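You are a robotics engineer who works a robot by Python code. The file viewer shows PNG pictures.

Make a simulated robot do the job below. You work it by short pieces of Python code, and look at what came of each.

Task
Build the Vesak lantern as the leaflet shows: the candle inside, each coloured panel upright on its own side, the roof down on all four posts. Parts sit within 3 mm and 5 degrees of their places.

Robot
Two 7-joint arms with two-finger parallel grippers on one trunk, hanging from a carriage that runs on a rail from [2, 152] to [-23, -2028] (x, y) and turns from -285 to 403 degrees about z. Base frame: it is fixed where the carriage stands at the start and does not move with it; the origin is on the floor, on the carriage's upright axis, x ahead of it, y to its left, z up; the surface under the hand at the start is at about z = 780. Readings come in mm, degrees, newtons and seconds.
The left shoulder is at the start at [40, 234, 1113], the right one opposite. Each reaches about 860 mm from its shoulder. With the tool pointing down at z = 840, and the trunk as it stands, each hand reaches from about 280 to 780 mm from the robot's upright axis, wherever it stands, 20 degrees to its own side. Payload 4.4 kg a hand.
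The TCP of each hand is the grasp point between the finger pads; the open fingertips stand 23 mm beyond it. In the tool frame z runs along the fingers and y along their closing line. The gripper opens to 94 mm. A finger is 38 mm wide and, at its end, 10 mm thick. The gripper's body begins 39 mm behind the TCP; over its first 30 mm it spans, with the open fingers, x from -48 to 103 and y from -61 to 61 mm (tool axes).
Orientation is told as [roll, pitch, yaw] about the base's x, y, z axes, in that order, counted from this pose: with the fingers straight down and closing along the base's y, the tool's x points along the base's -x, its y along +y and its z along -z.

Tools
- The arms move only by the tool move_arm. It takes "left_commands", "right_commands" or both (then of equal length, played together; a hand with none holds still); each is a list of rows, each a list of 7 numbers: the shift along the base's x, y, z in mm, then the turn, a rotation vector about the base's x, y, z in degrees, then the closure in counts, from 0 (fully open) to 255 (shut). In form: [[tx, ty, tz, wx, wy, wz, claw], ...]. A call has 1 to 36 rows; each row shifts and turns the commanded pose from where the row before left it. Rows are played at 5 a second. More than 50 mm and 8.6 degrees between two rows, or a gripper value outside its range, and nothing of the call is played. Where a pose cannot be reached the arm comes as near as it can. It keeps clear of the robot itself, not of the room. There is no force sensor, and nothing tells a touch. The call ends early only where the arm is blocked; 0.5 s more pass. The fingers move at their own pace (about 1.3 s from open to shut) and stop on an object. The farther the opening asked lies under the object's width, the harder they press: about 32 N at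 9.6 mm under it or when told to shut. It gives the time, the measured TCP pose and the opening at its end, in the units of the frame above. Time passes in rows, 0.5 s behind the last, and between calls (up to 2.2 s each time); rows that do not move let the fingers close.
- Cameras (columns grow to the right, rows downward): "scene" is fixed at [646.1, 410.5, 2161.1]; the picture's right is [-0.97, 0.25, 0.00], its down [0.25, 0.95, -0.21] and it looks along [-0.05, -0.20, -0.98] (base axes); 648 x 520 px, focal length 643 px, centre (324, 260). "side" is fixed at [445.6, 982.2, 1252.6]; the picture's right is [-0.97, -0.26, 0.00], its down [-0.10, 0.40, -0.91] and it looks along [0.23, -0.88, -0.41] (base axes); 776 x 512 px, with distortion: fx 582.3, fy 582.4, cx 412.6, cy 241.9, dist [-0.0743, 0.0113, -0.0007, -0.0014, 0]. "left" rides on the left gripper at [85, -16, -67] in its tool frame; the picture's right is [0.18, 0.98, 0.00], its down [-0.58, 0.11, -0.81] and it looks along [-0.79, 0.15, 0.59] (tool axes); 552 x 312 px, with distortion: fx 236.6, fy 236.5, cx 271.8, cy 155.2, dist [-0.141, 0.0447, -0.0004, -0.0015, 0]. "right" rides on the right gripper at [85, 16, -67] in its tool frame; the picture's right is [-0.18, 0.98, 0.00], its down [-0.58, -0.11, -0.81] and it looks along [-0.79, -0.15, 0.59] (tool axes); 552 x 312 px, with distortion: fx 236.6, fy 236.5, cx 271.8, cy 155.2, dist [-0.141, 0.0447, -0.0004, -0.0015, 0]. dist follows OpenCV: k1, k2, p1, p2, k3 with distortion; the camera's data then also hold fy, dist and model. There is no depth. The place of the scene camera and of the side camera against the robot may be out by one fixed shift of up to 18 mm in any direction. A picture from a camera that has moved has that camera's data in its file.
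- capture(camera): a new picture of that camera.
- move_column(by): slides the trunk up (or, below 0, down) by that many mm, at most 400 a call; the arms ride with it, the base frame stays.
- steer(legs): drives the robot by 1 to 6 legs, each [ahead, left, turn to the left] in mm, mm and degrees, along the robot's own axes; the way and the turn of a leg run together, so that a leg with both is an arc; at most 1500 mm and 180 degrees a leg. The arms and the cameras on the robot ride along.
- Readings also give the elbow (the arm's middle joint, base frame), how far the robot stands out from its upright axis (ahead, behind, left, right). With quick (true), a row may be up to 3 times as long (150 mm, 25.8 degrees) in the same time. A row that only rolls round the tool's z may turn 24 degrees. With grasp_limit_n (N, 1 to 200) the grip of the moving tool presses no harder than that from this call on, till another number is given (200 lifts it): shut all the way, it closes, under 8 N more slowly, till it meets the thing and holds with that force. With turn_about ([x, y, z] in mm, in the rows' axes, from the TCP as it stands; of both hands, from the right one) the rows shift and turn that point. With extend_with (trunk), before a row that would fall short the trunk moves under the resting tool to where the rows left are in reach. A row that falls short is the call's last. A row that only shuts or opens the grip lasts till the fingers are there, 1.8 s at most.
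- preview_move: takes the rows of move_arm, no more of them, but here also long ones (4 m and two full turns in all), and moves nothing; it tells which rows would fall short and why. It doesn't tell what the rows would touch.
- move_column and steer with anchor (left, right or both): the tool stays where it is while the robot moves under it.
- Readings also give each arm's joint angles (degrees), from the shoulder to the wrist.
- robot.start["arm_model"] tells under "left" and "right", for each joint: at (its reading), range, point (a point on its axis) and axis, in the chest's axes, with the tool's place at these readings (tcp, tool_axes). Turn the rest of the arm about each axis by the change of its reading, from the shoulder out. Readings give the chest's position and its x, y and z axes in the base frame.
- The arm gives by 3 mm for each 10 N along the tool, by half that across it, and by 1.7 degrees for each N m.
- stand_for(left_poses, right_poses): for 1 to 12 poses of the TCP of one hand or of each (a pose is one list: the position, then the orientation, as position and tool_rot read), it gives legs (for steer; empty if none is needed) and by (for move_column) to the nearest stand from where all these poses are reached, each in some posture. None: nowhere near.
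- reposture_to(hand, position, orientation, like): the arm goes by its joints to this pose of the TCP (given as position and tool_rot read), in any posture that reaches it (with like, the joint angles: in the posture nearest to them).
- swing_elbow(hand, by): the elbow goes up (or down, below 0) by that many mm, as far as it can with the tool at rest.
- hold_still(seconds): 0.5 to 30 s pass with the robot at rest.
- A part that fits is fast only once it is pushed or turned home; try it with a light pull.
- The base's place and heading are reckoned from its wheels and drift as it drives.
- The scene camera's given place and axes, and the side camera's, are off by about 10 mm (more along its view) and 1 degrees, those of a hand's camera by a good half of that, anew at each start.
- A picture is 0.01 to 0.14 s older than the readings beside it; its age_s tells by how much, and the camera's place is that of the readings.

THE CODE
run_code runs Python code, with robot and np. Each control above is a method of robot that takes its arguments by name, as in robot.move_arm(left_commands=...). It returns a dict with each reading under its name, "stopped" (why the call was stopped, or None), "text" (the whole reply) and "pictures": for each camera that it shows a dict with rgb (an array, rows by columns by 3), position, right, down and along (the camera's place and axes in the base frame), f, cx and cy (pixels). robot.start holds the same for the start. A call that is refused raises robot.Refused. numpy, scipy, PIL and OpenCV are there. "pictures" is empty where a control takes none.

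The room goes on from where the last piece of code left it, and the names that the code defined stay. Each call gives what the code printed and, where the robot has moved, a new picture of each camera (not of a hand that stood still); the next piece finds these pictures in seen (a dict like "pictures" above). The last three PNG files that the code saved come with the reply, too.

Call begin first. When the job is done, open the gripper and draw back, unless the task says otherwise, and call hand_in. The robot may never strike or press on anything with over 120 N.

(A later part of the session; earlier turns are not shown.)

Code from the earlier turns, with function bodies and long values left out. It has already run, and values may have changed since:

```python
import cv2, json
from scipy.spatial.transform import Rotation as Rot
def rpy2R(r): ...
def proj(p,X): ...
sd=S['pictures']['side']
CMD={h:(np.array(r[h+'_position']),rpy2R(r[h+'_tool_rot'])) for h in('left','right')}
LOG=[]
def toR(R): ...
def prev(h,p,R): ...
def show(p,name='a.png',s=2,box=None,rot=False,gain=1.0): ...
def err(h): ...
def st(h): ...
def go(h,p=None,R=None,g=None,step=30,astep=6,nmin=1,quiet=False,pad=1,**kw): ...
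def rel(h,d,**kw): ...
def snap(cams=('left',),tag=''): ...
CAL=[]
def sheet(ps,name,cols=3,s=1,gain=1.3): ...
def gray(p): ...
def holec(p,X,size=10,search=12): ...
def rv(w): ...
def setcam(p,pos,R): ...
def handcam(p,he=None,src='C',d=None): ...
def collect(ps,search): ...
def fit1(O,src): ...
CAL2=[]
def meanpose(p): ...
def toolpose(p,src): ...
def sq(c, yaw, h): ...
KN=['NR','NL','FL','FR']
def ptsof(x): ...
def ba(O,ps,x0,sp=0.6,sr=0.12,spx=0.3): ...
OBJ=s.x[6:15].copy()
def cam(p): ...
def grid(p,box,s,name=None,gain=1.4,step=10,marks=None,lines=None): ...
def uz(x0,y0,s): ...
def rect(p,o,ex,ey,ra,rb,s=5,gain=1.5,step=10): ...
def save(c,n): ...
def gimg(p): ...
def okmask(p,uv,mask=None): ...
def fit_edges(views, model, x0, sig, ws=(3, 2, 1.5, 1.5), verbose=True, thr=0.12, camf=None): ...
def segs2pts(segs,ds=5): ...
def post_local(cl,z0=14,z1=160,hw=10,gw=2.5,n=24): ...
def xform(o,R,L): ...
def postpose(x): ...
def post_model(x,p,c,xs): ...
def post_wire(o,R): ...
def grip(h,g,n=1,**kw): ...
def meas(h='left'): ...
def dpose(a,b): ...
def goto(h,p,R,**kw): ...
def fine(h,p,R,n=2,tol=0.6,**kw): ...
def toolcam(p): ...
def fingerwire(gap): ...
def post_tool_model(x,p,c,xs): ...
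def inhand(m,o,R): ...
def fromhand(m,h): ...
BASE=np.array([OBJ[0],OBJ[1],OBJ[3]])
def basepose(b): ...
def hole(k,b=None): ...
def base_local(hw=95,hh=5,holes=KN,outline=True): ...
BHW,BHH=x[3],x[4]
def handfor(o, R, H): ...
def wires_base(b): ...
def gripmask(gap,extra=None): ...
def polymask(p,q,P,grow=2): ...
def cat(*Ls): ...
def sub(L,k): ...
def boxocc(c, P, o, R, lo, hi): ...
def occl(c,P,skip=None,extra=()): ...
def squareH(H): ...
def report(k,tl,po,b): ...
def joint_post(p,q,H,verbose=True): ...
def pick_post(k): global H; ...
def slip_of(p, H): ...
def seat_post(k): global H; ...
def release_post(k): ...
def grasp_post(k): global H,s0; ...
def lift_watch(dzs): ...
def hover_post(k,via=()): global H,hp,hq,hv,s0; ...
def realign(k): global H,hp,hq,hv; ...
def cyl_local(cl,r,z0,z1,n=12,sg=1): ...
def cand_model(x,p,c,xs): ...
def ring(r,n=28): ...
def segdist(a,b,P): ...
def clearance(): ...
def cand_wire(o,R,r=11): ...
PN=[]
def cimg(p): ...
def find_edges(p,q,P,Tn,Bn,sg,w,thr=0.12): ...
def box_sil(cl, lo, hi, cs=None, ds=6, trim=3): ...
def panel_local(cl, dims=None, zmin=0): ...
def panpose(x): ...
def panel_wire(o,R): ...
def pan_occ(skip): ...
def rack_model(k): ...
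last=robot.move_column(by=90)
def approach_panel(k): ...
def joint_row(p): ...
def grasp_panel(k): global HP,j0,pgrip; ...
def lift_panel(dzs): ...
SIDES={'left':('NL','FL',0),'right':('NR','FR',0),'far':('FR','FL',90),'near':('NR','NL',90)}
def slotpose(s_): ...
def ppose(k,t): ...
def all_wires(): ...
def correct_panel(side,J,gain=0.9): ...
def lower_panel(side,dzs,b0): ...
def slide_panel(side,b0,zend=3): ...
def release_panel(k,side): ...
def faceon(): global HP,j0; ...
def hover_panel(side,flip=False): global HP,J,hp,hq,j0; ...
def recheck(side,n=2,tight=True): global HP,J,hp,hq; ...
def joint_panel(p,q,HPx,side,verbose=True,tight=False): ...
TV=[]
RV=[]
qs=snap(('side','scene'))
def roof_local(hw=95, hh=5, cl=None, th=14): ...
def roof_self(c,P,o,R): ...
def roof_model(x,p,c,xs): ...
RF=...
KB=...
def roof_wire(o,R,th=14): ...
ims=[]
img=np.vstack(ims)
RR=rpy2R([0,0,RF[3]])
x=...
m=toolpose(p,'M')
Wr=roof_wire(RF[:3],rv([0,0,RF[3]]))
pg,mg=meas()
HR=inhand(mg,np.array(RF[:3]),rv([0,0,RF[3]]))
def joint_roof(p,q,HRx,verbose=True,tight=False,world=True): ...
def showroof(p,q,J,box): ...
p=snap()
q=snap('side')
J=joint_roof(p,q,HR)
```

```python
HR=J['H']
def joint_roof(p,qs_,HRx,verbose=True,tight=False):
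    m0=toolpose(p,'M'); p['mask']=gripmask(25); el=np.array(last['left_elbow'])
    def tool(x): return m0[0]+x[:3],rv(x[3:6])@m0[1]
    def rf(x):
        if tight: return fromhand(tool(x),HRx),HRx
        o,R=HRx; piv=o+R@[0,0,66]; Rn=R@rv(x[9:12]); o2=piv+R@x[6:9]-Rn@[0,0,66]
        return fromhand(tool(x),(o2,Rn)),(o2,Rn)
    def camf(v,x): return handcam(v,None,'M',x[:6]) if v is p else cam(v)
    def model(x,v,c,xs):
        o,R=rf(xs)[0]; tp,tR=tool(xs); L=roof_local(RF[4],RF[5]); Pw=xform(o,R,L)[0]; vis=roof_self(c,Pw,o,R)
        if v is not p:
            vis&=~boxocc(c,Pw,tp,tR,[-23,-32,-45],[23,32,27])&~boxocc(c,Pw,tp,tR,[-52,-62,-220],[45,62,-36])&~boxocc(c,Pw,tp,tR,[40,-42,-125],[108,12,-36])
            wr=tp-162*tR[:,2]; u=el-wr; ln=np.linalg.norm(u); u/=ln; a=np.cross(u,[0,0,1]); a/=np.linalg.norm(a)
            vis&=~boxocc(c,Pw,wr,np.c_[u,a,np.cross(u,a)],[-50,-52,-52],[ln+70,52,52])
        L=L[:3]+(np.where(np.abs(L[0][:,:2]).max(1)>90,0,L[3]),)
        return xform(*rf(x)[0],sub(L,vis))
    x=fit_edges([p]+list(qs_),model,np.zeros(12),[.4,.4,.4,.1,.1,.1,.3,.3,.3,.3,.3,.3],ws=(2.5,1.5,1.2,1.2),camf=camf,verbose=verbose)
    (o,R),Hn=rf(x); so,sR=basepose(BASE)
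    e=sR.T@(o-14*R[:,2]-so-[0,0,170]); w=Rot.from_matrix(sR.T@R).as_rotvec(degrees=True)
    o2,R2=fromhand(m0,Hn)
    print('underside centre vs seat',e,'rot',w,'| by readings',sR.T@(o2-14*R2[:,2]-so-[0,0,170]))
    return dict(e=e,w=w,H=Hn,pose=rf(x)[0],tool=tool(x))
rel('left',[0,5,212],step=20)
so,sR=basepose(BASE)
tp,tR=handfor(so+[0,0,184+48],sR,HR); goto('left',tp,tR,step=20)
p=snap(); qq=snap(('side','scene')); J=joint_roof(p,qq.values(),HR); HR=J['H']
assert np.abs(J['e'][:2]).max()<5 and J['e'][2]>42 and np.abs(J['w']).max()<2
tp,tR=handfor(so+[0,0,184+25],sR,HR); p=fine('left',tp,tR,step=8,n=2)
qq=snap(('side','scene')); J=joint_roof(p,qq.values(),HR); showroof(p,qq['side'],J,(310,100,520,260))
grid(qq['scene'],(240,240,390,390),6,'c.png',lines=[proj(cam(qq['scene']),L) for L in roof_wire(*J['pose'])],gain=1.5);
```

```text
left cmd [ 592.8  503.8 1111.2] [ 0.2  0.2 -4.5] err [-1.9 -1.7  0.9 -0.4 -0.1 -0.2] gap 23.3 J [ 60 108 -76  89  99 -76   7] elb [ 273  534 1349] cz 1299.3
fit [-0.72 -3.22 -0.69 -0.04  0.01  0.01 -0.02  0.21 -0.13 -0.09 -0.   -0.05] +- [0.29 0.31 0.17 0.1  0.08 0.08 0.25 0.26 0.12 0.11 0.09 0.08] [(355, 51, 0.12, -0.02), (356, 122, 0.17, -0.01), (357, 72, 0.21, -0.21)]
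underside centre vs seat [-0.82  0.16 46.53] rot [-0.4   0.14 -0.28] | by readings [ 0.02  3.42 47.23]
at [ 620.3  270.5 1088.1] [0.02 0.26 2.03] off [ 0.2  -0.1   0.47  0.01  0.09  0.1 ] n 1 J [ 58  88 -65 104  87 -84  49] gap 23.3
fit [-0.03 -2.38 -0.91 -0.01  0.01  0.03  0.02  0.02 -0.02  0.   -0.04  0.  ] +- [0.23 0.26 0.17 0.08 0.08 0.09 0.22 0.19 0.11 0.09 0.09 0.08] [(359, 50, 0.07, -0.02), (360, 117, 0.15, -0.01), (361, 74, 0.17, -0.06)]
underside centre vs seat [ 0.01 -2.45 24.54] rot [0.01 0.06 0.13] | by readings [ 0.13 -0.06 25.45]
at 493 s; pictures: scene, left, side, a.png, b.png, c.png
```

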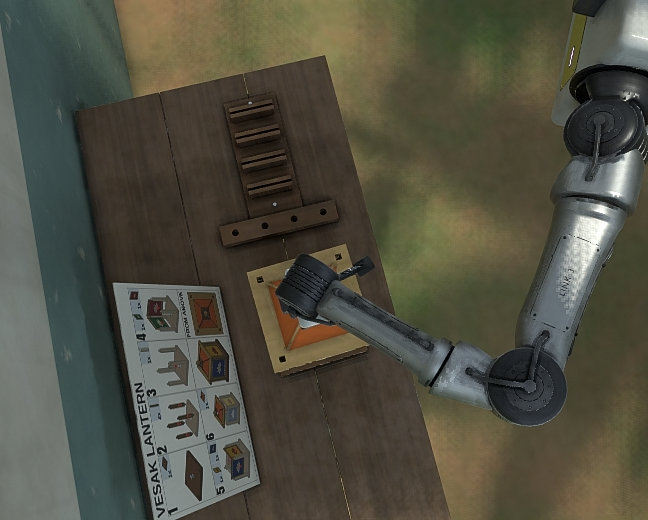

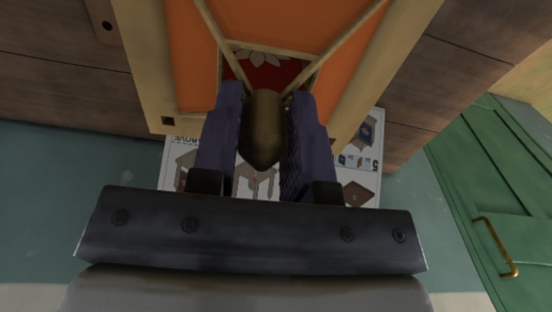

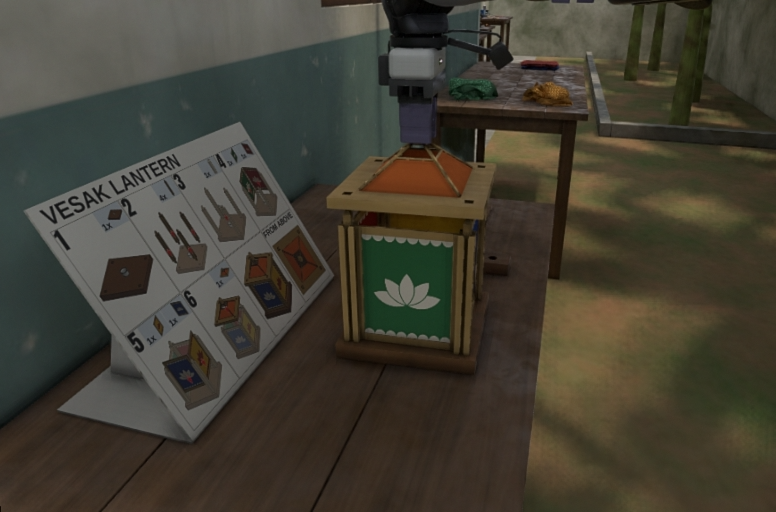

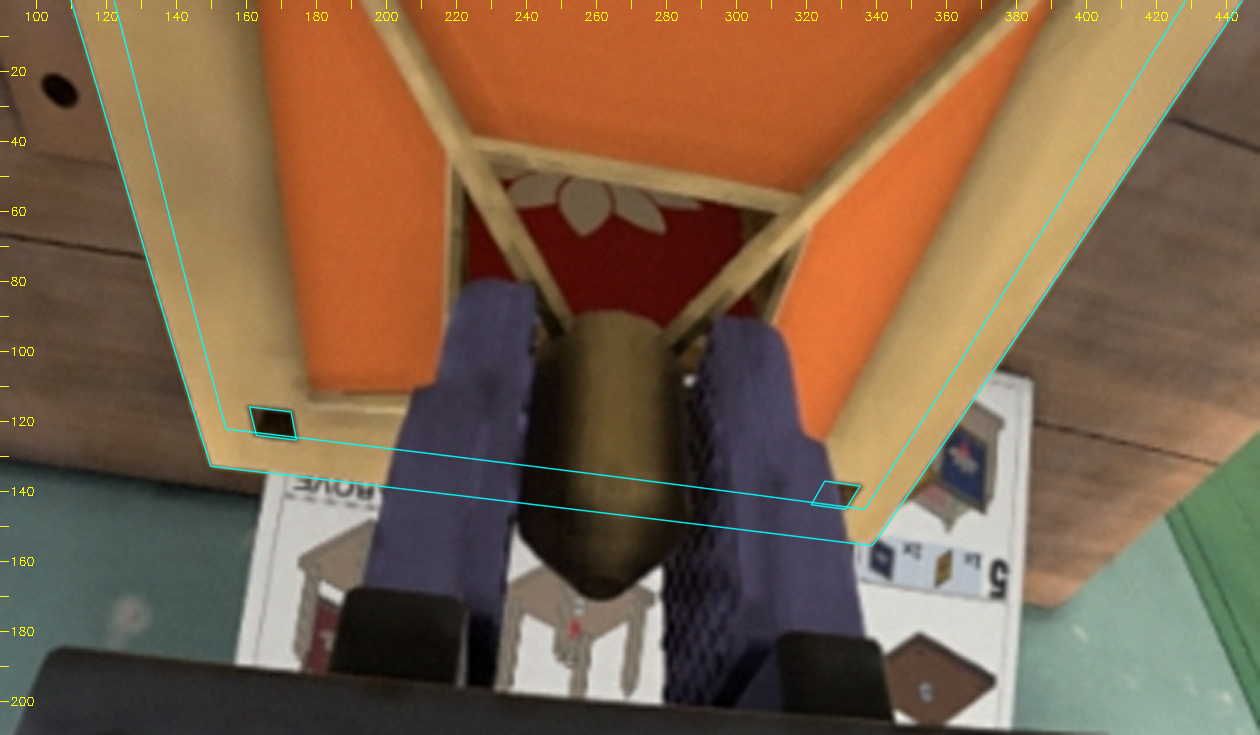

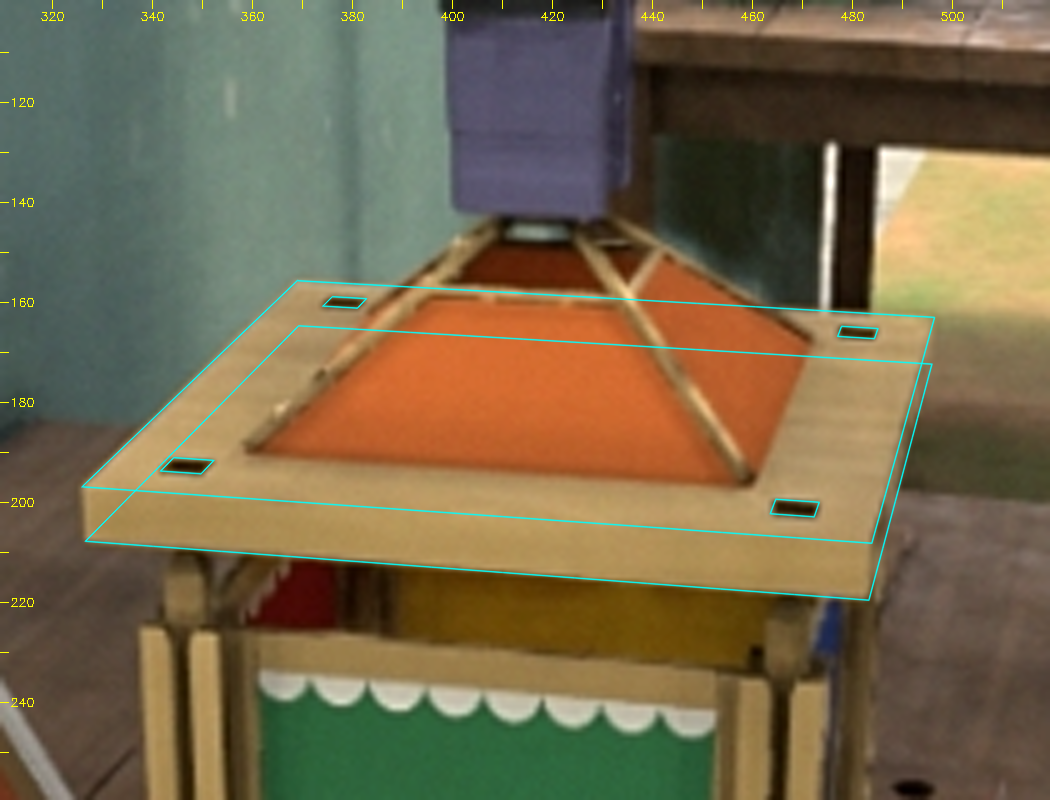

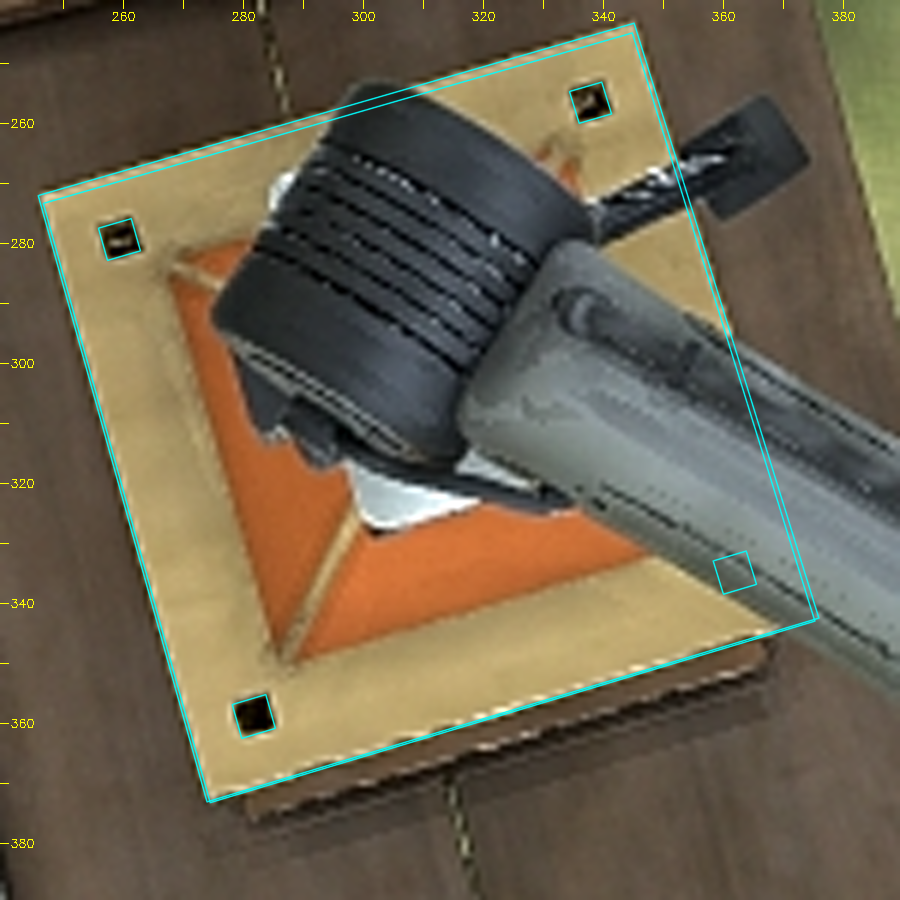

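```python
hp=p; hqq=qq
so,sR=basepose(BASE); ex,ey=sR[:,0],sR[:,1]
v=qs['scene']
img=rect(v,so+[0,0,169],ex,ey,(-100,100),(-100,100),s=5,step=25,gain=1.3)
for a in(-75,75):
    cv2.line(img,(int((a+100)*5),0),(int((a+100)*5),1000),(0,255,255),1); cv2.line(img,(0,int((a+100)*5)),(1000,int((a+100)*5)),(0,255,255),1)
save(img,'a.png')
def topbars(x,p,c,xs):
    out=[]
    for s_ in SIDES:
        o,R=slotpose(s_); cl=R.T@(c-o); sgn=-np.sign(cl[1])  # far-side top edge is a clean silhouette
        L=segs2pts([([-55,sgn*2,168],[55,sgn*2,168],[0,-sgn,0],1,24)]); out.append(xform(o+[x[0],x[1],x[2]],R,L))
    return cat(*out)
for v in(qs['scene'],LOG[318] if False else qs['scene']): x=fit_edges([v],topbars,[0,0,0],[3,3,.05]);break
x=fit_edges([qs['side']],topbars,[0,0,0],[3,.05,3])
x=fit_edges([qs['scene']],lambda x,p,c,xs:xform(np.array([x[0],x[1],802]),sR,sub(base_local(BHW,BHH,holes=[]),occl(c,xform(so,sR,base_local(BHW,BHH,holes=[]))[0],extra=[(so,sR,[-80,-80,0],[80,80,172])]))),BASE[:2],[2,2]); print(BASE)
# hand camera against the rack hole
def rack_ring(x,p,c,xs): return xform(np.array([x[0],x[1],802.]),np.eye(3),tuple(a*s_ for a,s_ in zip(ring(x[2],16),(1,1,-1,1))))
rk=fit_edges([PN[0],LOG[69],LOG[115],LOG[124]],rack_ring,[734.4,42.5,7],[2,2,1])
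for i in(355,358,359): 
    if LOG[i]['cam']=='left': LOG[i]['mask']=gripmask(25); fit_edges([LOG[i]],rack_ring,rk,[3,3,.05])
```

```text
fit [ 0.12 -2.18  0.  ] +- [0.16 0.16 0.05] [(347, 96, 0.14, 0.09)]
fit [ 0.05  0.   -0.2 ] +- [0.15 0.05 0.12] [(346, 88, 0.09, 0.02)]
fit [619.65 271.57] +- [0.26 0.24] [(347, 44, 0.09, 0.02)]
[619.52 270.93   1.78]
fit [734.69  43.19   6.99] +- [0.21 0.23 0.15] [(148, 16, 0.37, 0.37), (69, 16, 0.33, 0.29), (115, 16, 0.3, -0.23), (124, 16, 0.52, -0.3)]
fit [735.65  43.73   6.98] +- [0.34 0.42 0.05] [(355, 13, 0.08, 0.08)]
fit [734.47  43.57   6.98] +- [0.31 0.3  0.05] [(358, 16, 0.08, 0.08)]
fit [734.45  42.78   6.98] +- [0.31 0.31 0.05] [(359, 16, 0.08, 0.08)]
at 493 s; pictures: a.png
```

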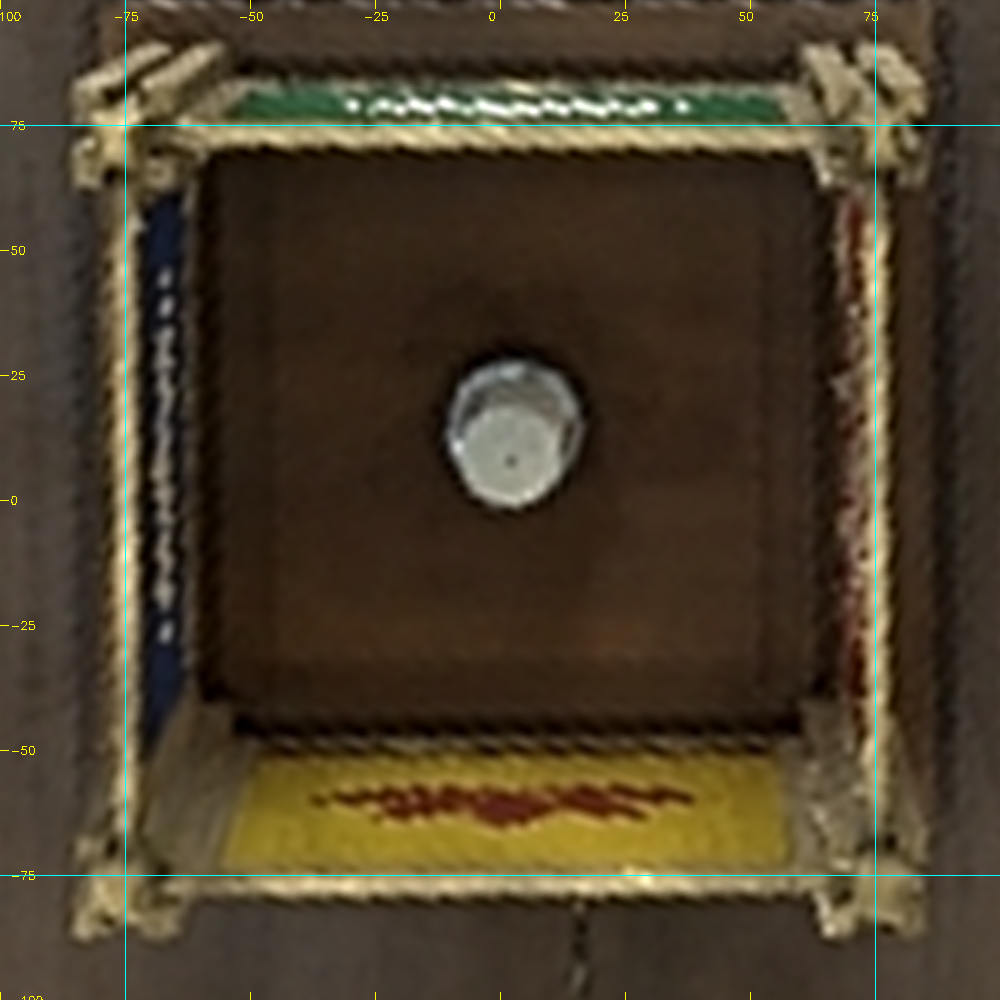

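```python
HR=J['H']; m=toolpose(hp,'M'); b0=dpose(m,CMD['left']); b0[2]-=0.5
def lower_roof(dzs):
    for dz in dzs:
        rel('left',[0,0,-dz],step=2,quiet=True); p,m=meas(); e=dpose(m,CMD['left'])-b0; o,R=fromhand(m,HR)
        print('underside',sR.T@(o-14*R[:,2]-so-[0,0,170]),'rot',Rot.from_matrix(sR.T@R).as_rotvec(degrees=True),'lag',e[:3])
        if e[2]>3: print('HALT'); return False
    return True
ok=lower_roof([5,3,3,3,3,3])
p=LOG[-1]; q=snap('side'); J=joint_roof(p,[q],HR); showroof(p,q,J,(310,110,520,270))
```

```text
underside [ 0.18  0.75 19.73] rot [0.03 0.03 0.04] lag [-0.01  0.79 -0.22]
underside [ 0.48  0.55 16.29] rot [ 0.09 -0.02  0.04] lag [ 0.23  0.5  -0.66]
underside [ 0.19  0.67 13.48] rot [ 0.04 -0.02  0.08] lag [-0.07  0.7  -0.47]
underside [ 0.85  1.31 10.9 ] rot [ 0.04 -0.03  0.05] lag [ 0.55  1.36 -0.05]
underside [0.17 0.85 8.7 ] rot [0.04 0.02 0.14] lag [-0.03  0.88  0.75]
underside [-0.2   0.22  5.1 ] rot [0.02 0.01 0.08] lag [-0.4   0.27  0.16]
fit [ 0.13 -1.1   0.07 -0.02 -0.02  0.02 -0.09 -0.06 -0.    0.01  0.08 -0.01] +- [0.29 0.91 0.29 0.09 0.09 0.09 0.25 0.21 0.11 0.09 0.09 0.09] [(367, 51, 0.1, -0.03), (368, 98, 0.12, -0.03)]
underside centre vs seat [-0.27 -0.97  5.17] rot [0.   0.07 0.1 ] | by readings [-0.4   0.17  5.1 ]
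at 497 s; pictures: scene, left, side, a.png, b.png
```

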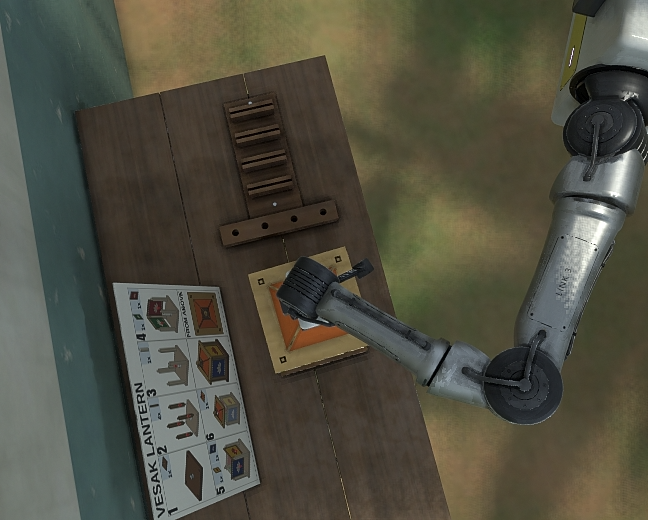

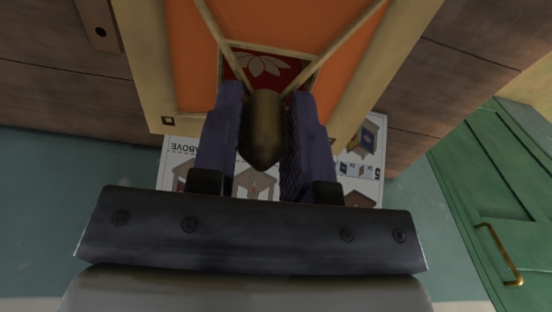

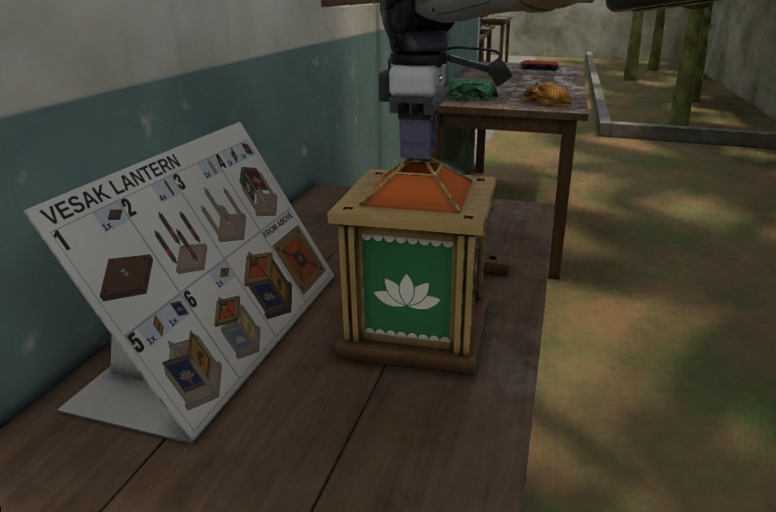

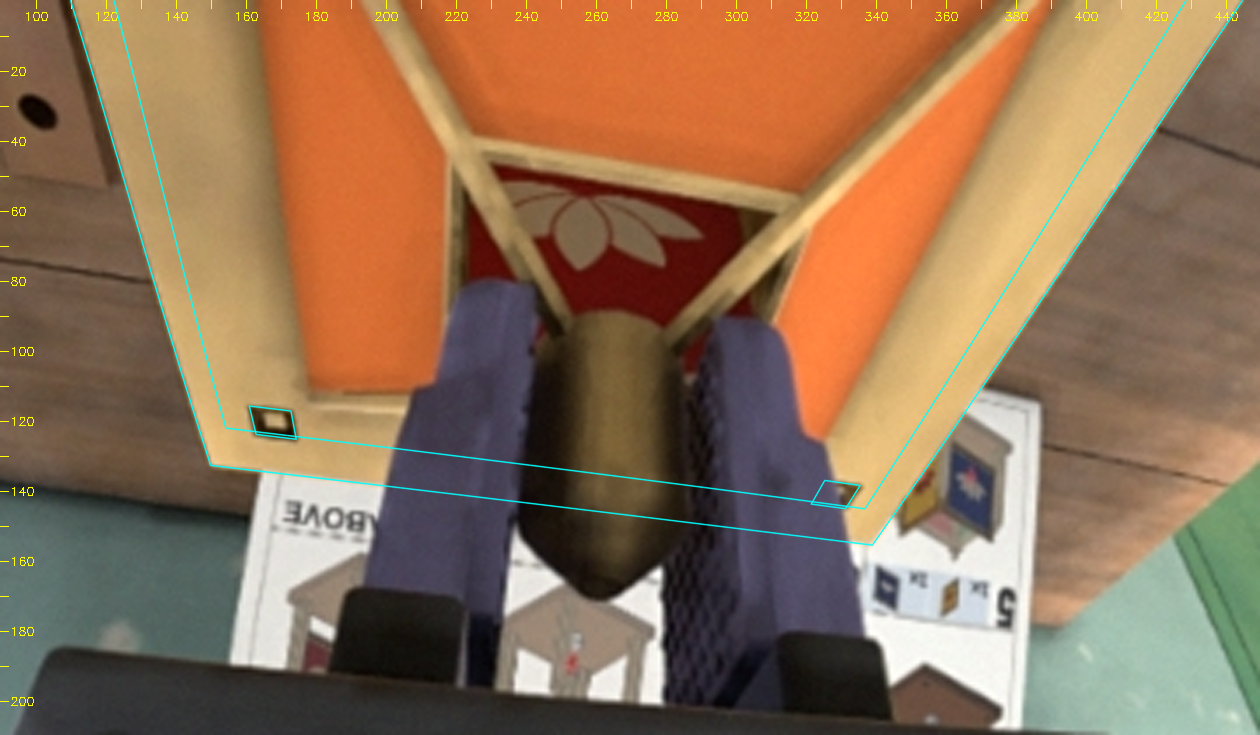

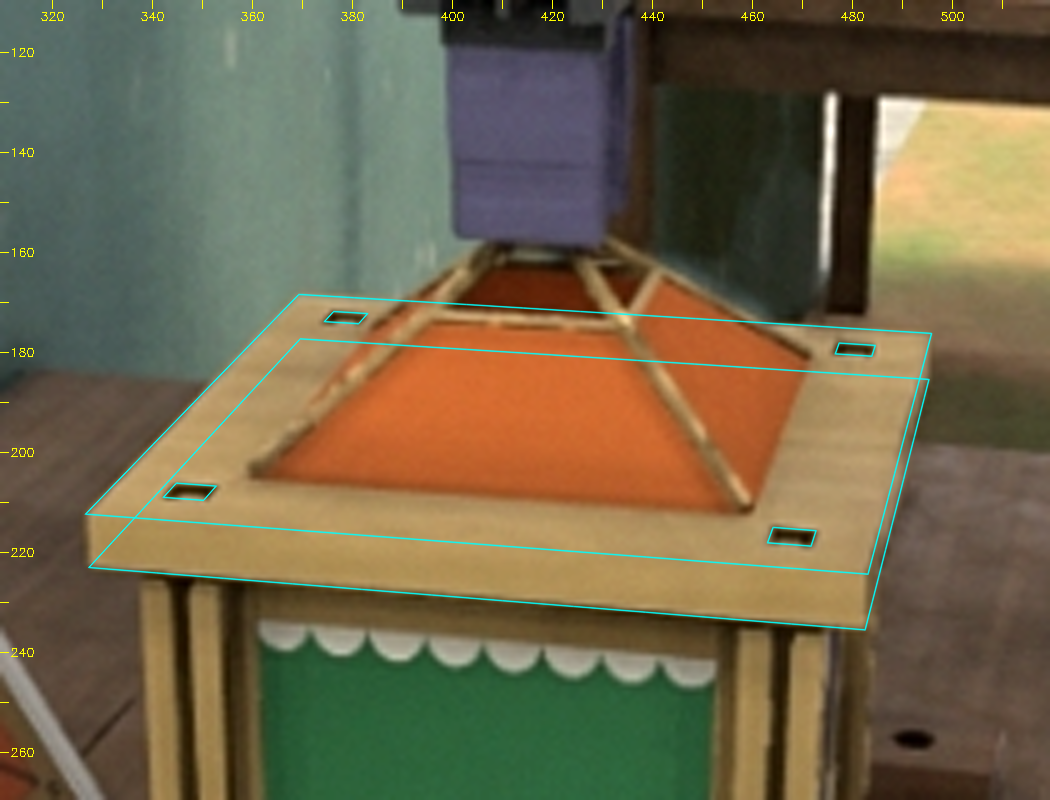

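```python
ok=lower_roof([3,2,1.5,1.5,1])
p=LOG[-1]; q=snap('side'); J=joint_roof(p,[q],HR); grid(q,(310,110,520,270),5,'b.png',gain=1.8);
```

```text
underside [0.28 0.05 2.66] rot [0.06 0.   0.02] lag [0.07 0.04 0.71]
underside [-0.66  0.21  0.32] rot [-0.   -0.02  0.06] lag [-0.91  0.27  0.37]
underside [ 0.63  1.75 -1.06] rot [ 0.04 -0.14  0.05] lag [0.14 1.78 0.49]
underside [ 0.88  1.85 -1.06] rot [ 0.04 -0.14  0.06] lag [0.39 1.9  1.99]
underside [ 1.04  1.36 -0.62] rot [ 0.01 -0.15  0.16] lag [0.56 1.45 3.44]
HALT
fit [-0.08 -2.26 -0.24 -0.03  0.02 -0.01 -0.06  0.11  0.01 -0.06  0.1   0.02] +- [0.28 1.01 0.34 0.1  0.09 0.09 0.25 0.22 0.11 0.1  0.1  0.09] [(373, 45, 0.1, 0.0), (374, 115, 0.14, -0.13)]
underside centre vs seat [ 0.65 -0.92 -0.85] rot [-0.08 -0.02  0.17] | by readings [ 0.83  1.39 -0.61]
at 500 s; pictures: scene, left, side, b.png
```

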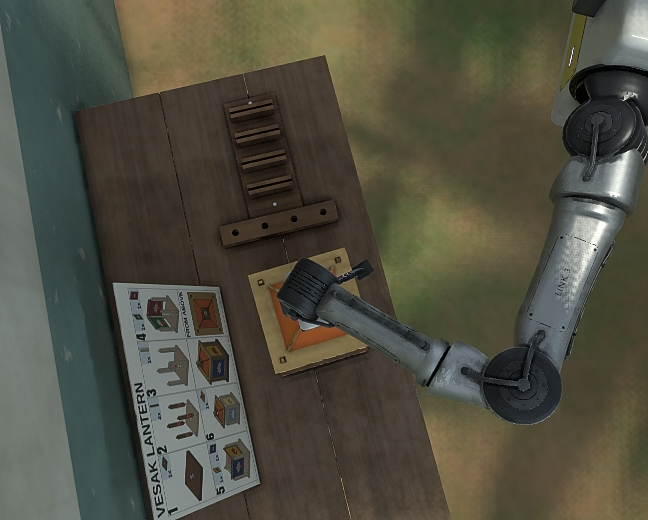

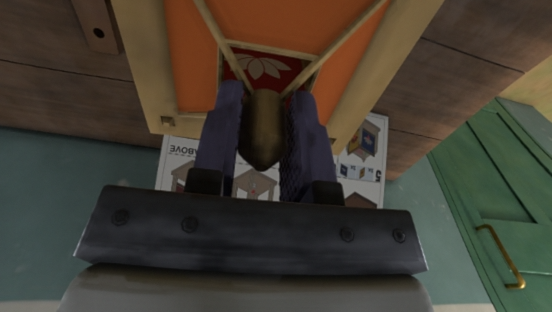

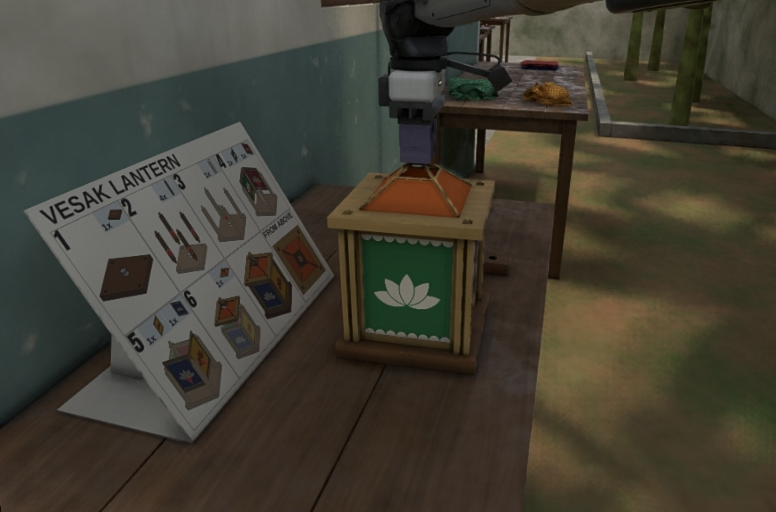

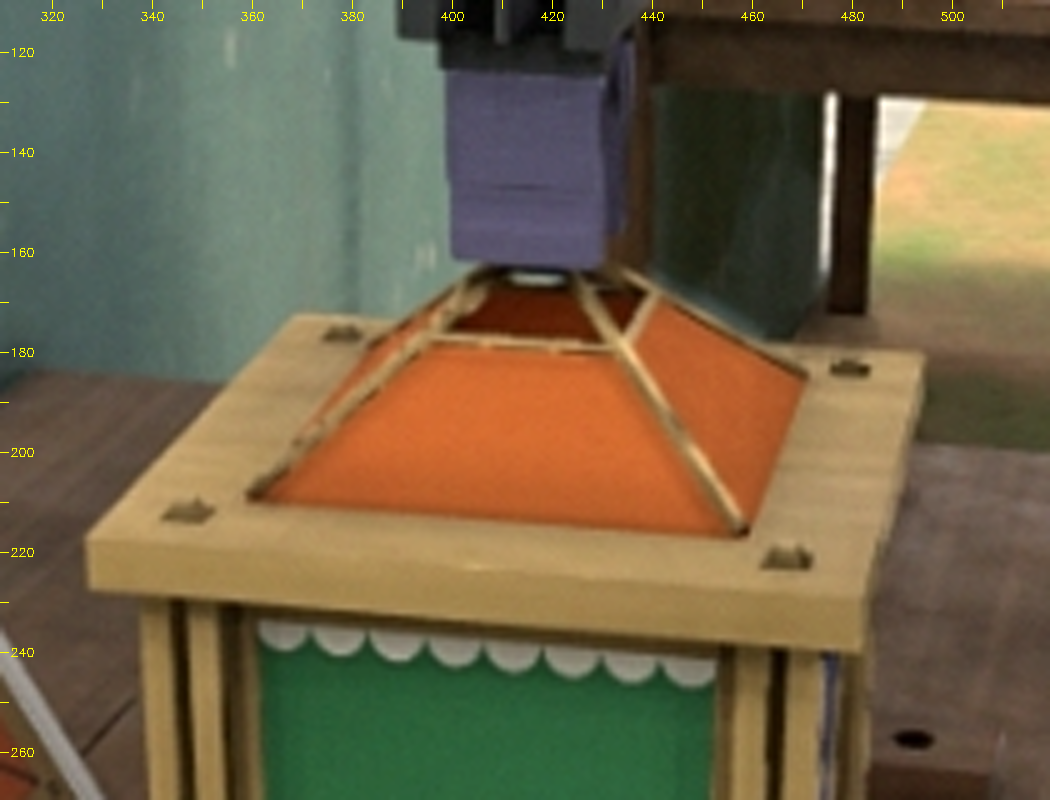

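```python
rel('left',[0,-0.5,3],quiet=True)
grip('left',178); grip('left',90)
rel('left',[0,0,70],step=15); grip('left',0)
FV=[]
goto('left',[560,280,1170],[0,15,0]); FV.append(snap())
goto('left',[440,285,1130],[0,0,0]); 
goto('left',[410,285,1010],[0,-12,0]); FV.append(snap()); clearance()
goto('left',[420,285,1130],[0,0,0]); st('left')
qf=snap(('side','scene'))
def top_model(x,p,c,xs):
    ps=lambda x:(np.array(x[:3]),rv(x[3:6])@sR)
    o,R=ps(xs); L=roof_local(RF[4],RF[5]); L=sub(L,np.abs(L[0][:,:2]).max(1)>90); L=L[:3]+(0*L[3],)
    return xform(*ps(x),sub(L,roof_self(c,xform(o,R,L)[0],o,R)))
x=fit_edges([FV[0],FV[1],qf['side']],top_model,[BASE[0],BASE[1],986,0,0,0],[2,2,2,1,1,1]); print('roof vs seat',x[:3]-[BASE[0],BASE[1],986],x[3:])
Wf=sum([panel_wire(*slotpose(s_)) for s_ in('near',)],[])+roof_wire(so+[0,0,184],sR)+wires_base(BASE)
show(FV[1],'a.png',4,box=(130,0,410,210),rot=True,gain=1.7)
grid(FV[1],(130,0,410,210),4,'b.png',lines=[proj(cam(FV[1]),L) for L in Wf],gain=1.7)
Wf=panel_wire(*slotpose('left'))+roof_wire(so+[0,0,184],sR)+wires_base(BASE)
save(np.hstack([grid(qf['side'],(315,125,510,385),3.5,lines=[proj(cam(qf['side']),L) for L in Wf],gain=1.7)[:910],cv2.resize(show(FV[0],None,4,box=(160,0,390,200),gain=1.5),(1046,910))]),'c.png')
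```

```text
gap 28.4
gap 61.2
left cmd [ 621.5  272.1 1131. ] [0.2 0.2 2.4] err [-1.7 -0.  -0.1 -0.2 -0.1 -0.3] gap 61.2 J [ 60  88 -60 105  89 -90  48] elb [ 374  487 1293] cz 1299.3
gap 94.1
clear [forearm,elbow,wrist,body,camera] {'FL': [328, 498, 308, 243, 326], 'NR': [225, 481, 205, 119, 188], 'NL': [212, 402, 192, 111, 184], 'FR': [336, 564, 316, 248, 329]}
Traceback (most recent call last):
  File "code72", line 9, in <module>
    goto('left',[420,285,1130],[0,0,0]); st('left')
    ~~~~^^^^^^^^^^^^^^^^^^^^^^^^^^^^^^^
  File "code18", line 9, in goto
    b=BIAS[h]; go(h,np.array(p,float)-b[:3],rv(-b[3:])@toR(R),quiet=True,**kw)
               ~~^^^^^^^^^^^^^^^^^^^^^^^^^^^^^^^^^^^^^^^^^^^^^^^^^^^^^^^^^^^^^
  File "code8", line 28, in go
    play(h,rows,**kw); ERR[h].append(err(h))
    ~~~~^^^^^^^^^^^^^
  File "code8", line 9, in play
    if 'every row is in reach' not in t: raise RuntimeError(t)
                                         ^^^^^^^^^^^^^^^^^^^^^
RuntimeError: left hand would fall short: row 1, 2 (row 1: joint 4 at its end (1 is at the shoulder); short by 24.0 mm and 2.0 degrees; another posture of the arm reaches the last pose; with extend_with the robot looks for a place from which the rows are in reach)
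at 510 s; pictures: scene, left, side
```

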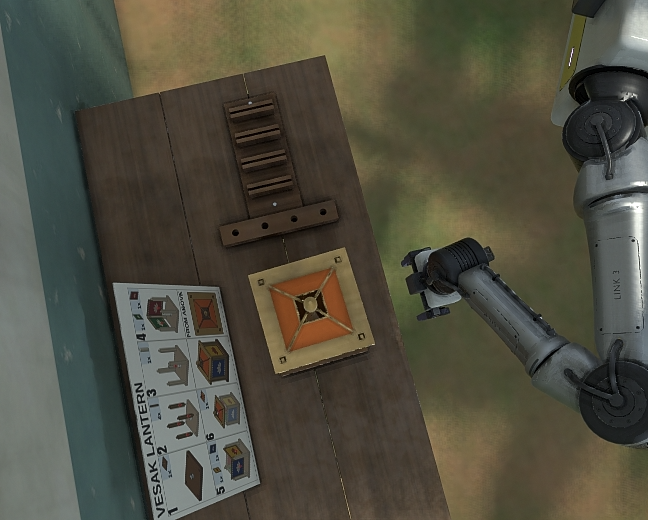

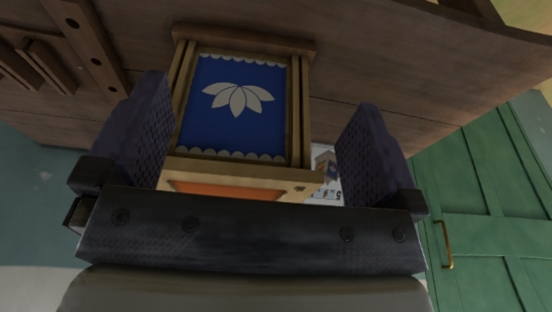

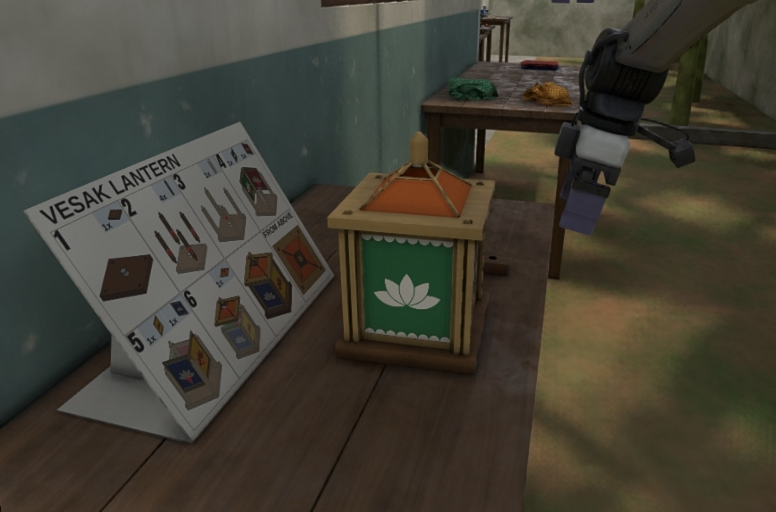

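```python
st('left'); qf=snap(('side','scene'))
def top_model(x,p,c,xs):
    ps=lambda x:(np.array(x[:3]),rv(x[3:6])@sR)
    o,R=ps(xs); L=roof_local(RF[4],RF[5]); L=sub(L,np.abs(L[0][:,:2]).max(1)>90); L=L[:3]+(0*L[3],)
    return xform(*ps(x),sub(L,roof_self(c,xform(o,R,L)[0],o,R)))
x=fit_edges([FV[0],FV[1],qf['side']],top_model,[BASE[0],BASE[1],986,0,0,0],[2,2,2,1,1,1]); print('roof vs seat',x[:3]-[BASE[0],BASE[1],986],x[3:])
Wf=sum([panel_wire(*slotpose(s_)) for s_ in('near',)],[])+roof_wire(so+[0,0,184],sR)+wires_base(BASE)
save(np.hstack([show(FV[1],None,4,box=(150,0,340,210),rot=True,gain=1.7),grid(FV[1],(150,0,340,210),4,lines=[proj(cam(FV[1]),L) for L in Wf],gain=1.7)[::-1,::-1]]),'a.png')
Wf=panel_wire(*slotpose('left'))+roof_wire(so+[0,0,184],sR)+wires_base(BASE)
grid(qf['side'],(315,125,510,385),4,'b.png',lines=[proj(cam(qf['side']),L) for L in Wf],gain=1.7)
show(FV[0],'c.png',4,box=(140,0,400,200),gain=1.5);
```

```text
left cmd [ 411.2  287.  1009. ] [  0.2 -12.    0.4] err [ 2.  -1.6 -1.2 -0.2 -0.  -0.2] gap 94.1 J [ 56 108 -96 144  49 -57  80] elb [ 268  536 1344] cz 1297.2
fit [620.06 271.12 985.45  -0.02   0.     0.12] +- [0.15 0.13 0.12 0.08 0.07 0.1 ] [(375, 69, 0.24, 0.15), (376, 24, 0.11, 0.03), (377, 76, 0.18, -0.11)]
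roof vs seat [ 0.54  0.19 -0.55] [-0.02  0.    0.12]
at 510 s; pictures: a.png, b.png, c.png
```

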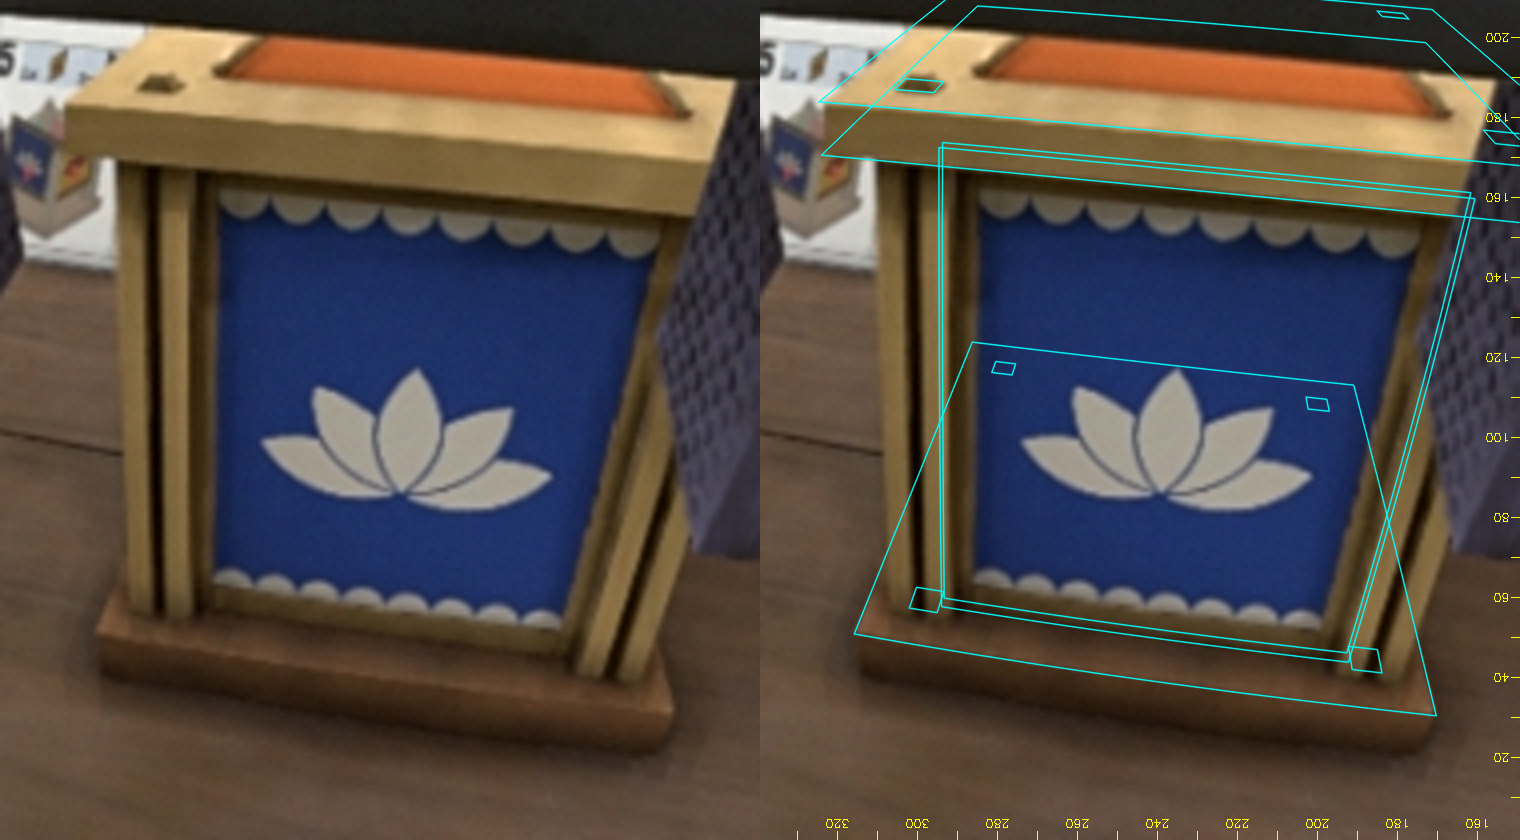

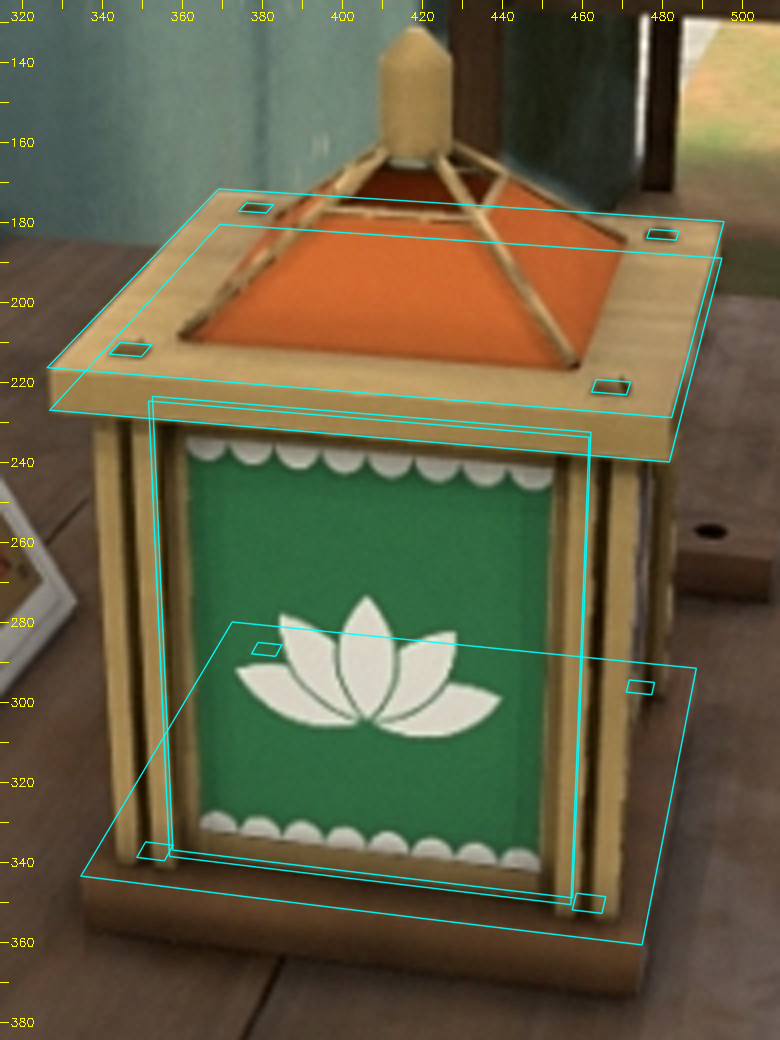

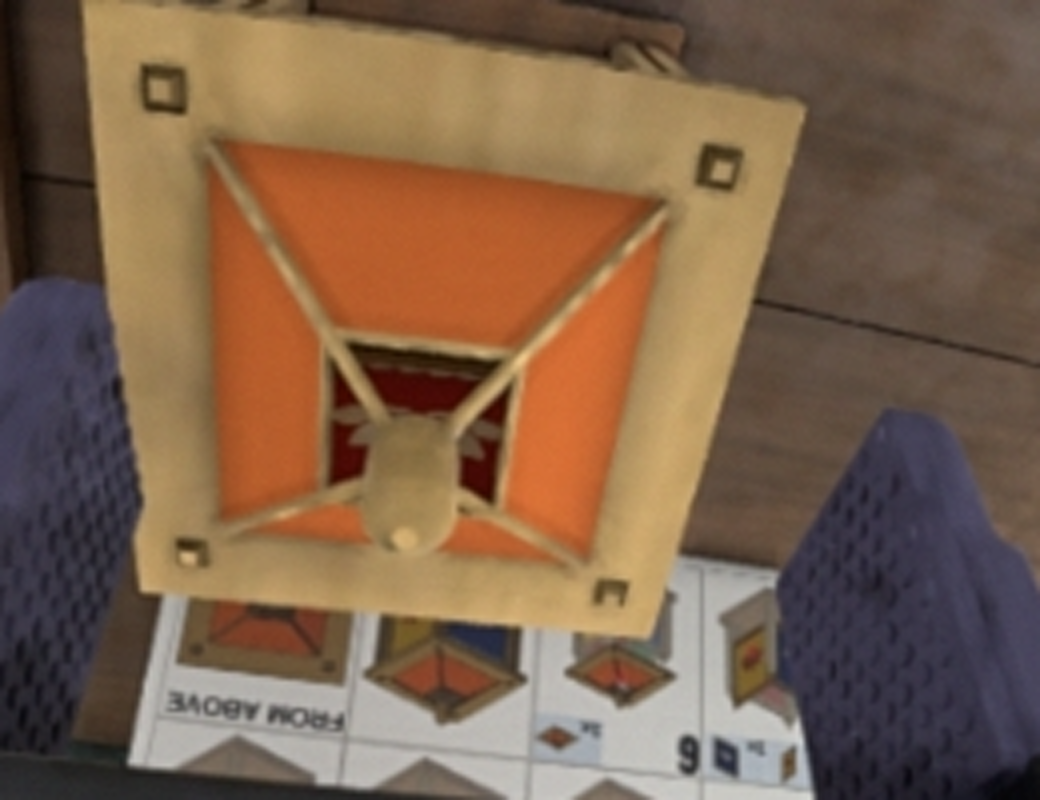

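```python
last=robot.move_column(by=180); print(last['stopped'],last['left_position'],last['left_finger_gap'],last['right_position'],last['right_finger_gap'])
last=robot.hold_still(seconds=2)
```

```text
None [411.7, 285.0, 1187.6] 94.1 [436.0, -363.2, 1423.2] 94.1
at 515 s; pictures: scene, right, left, side
```

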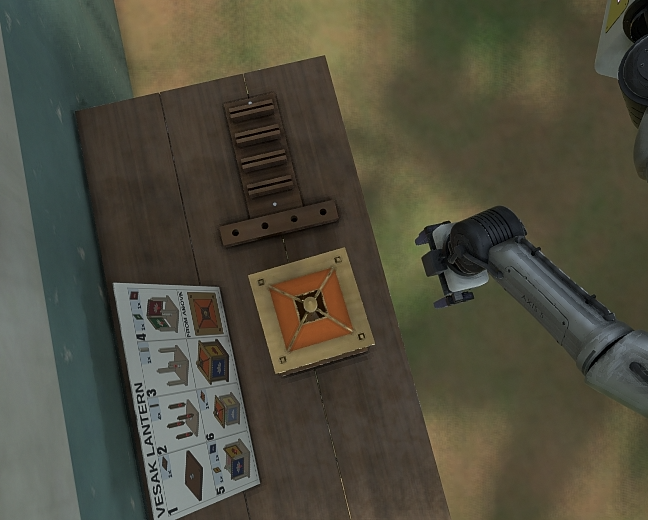

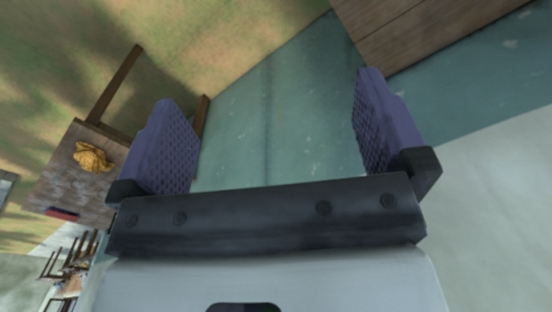

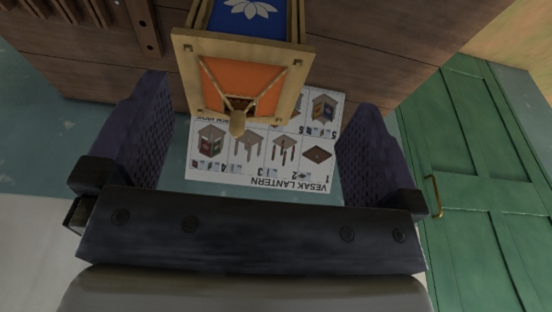

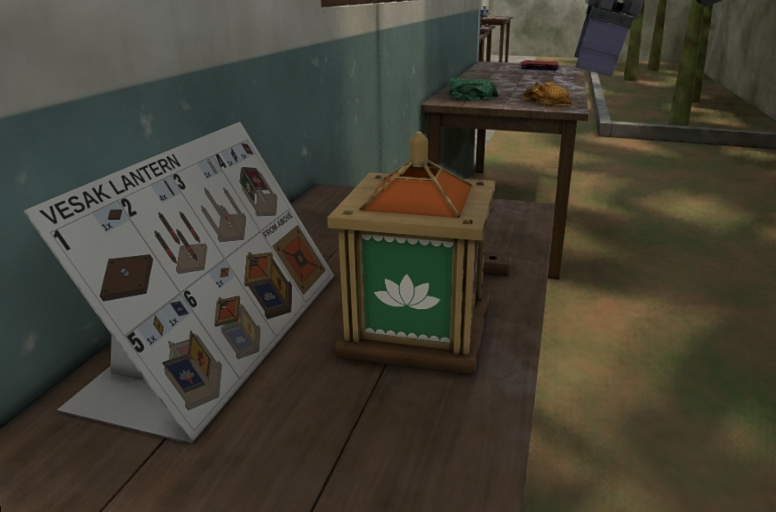

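Request:
hand_in()

```text
Handed in.
```

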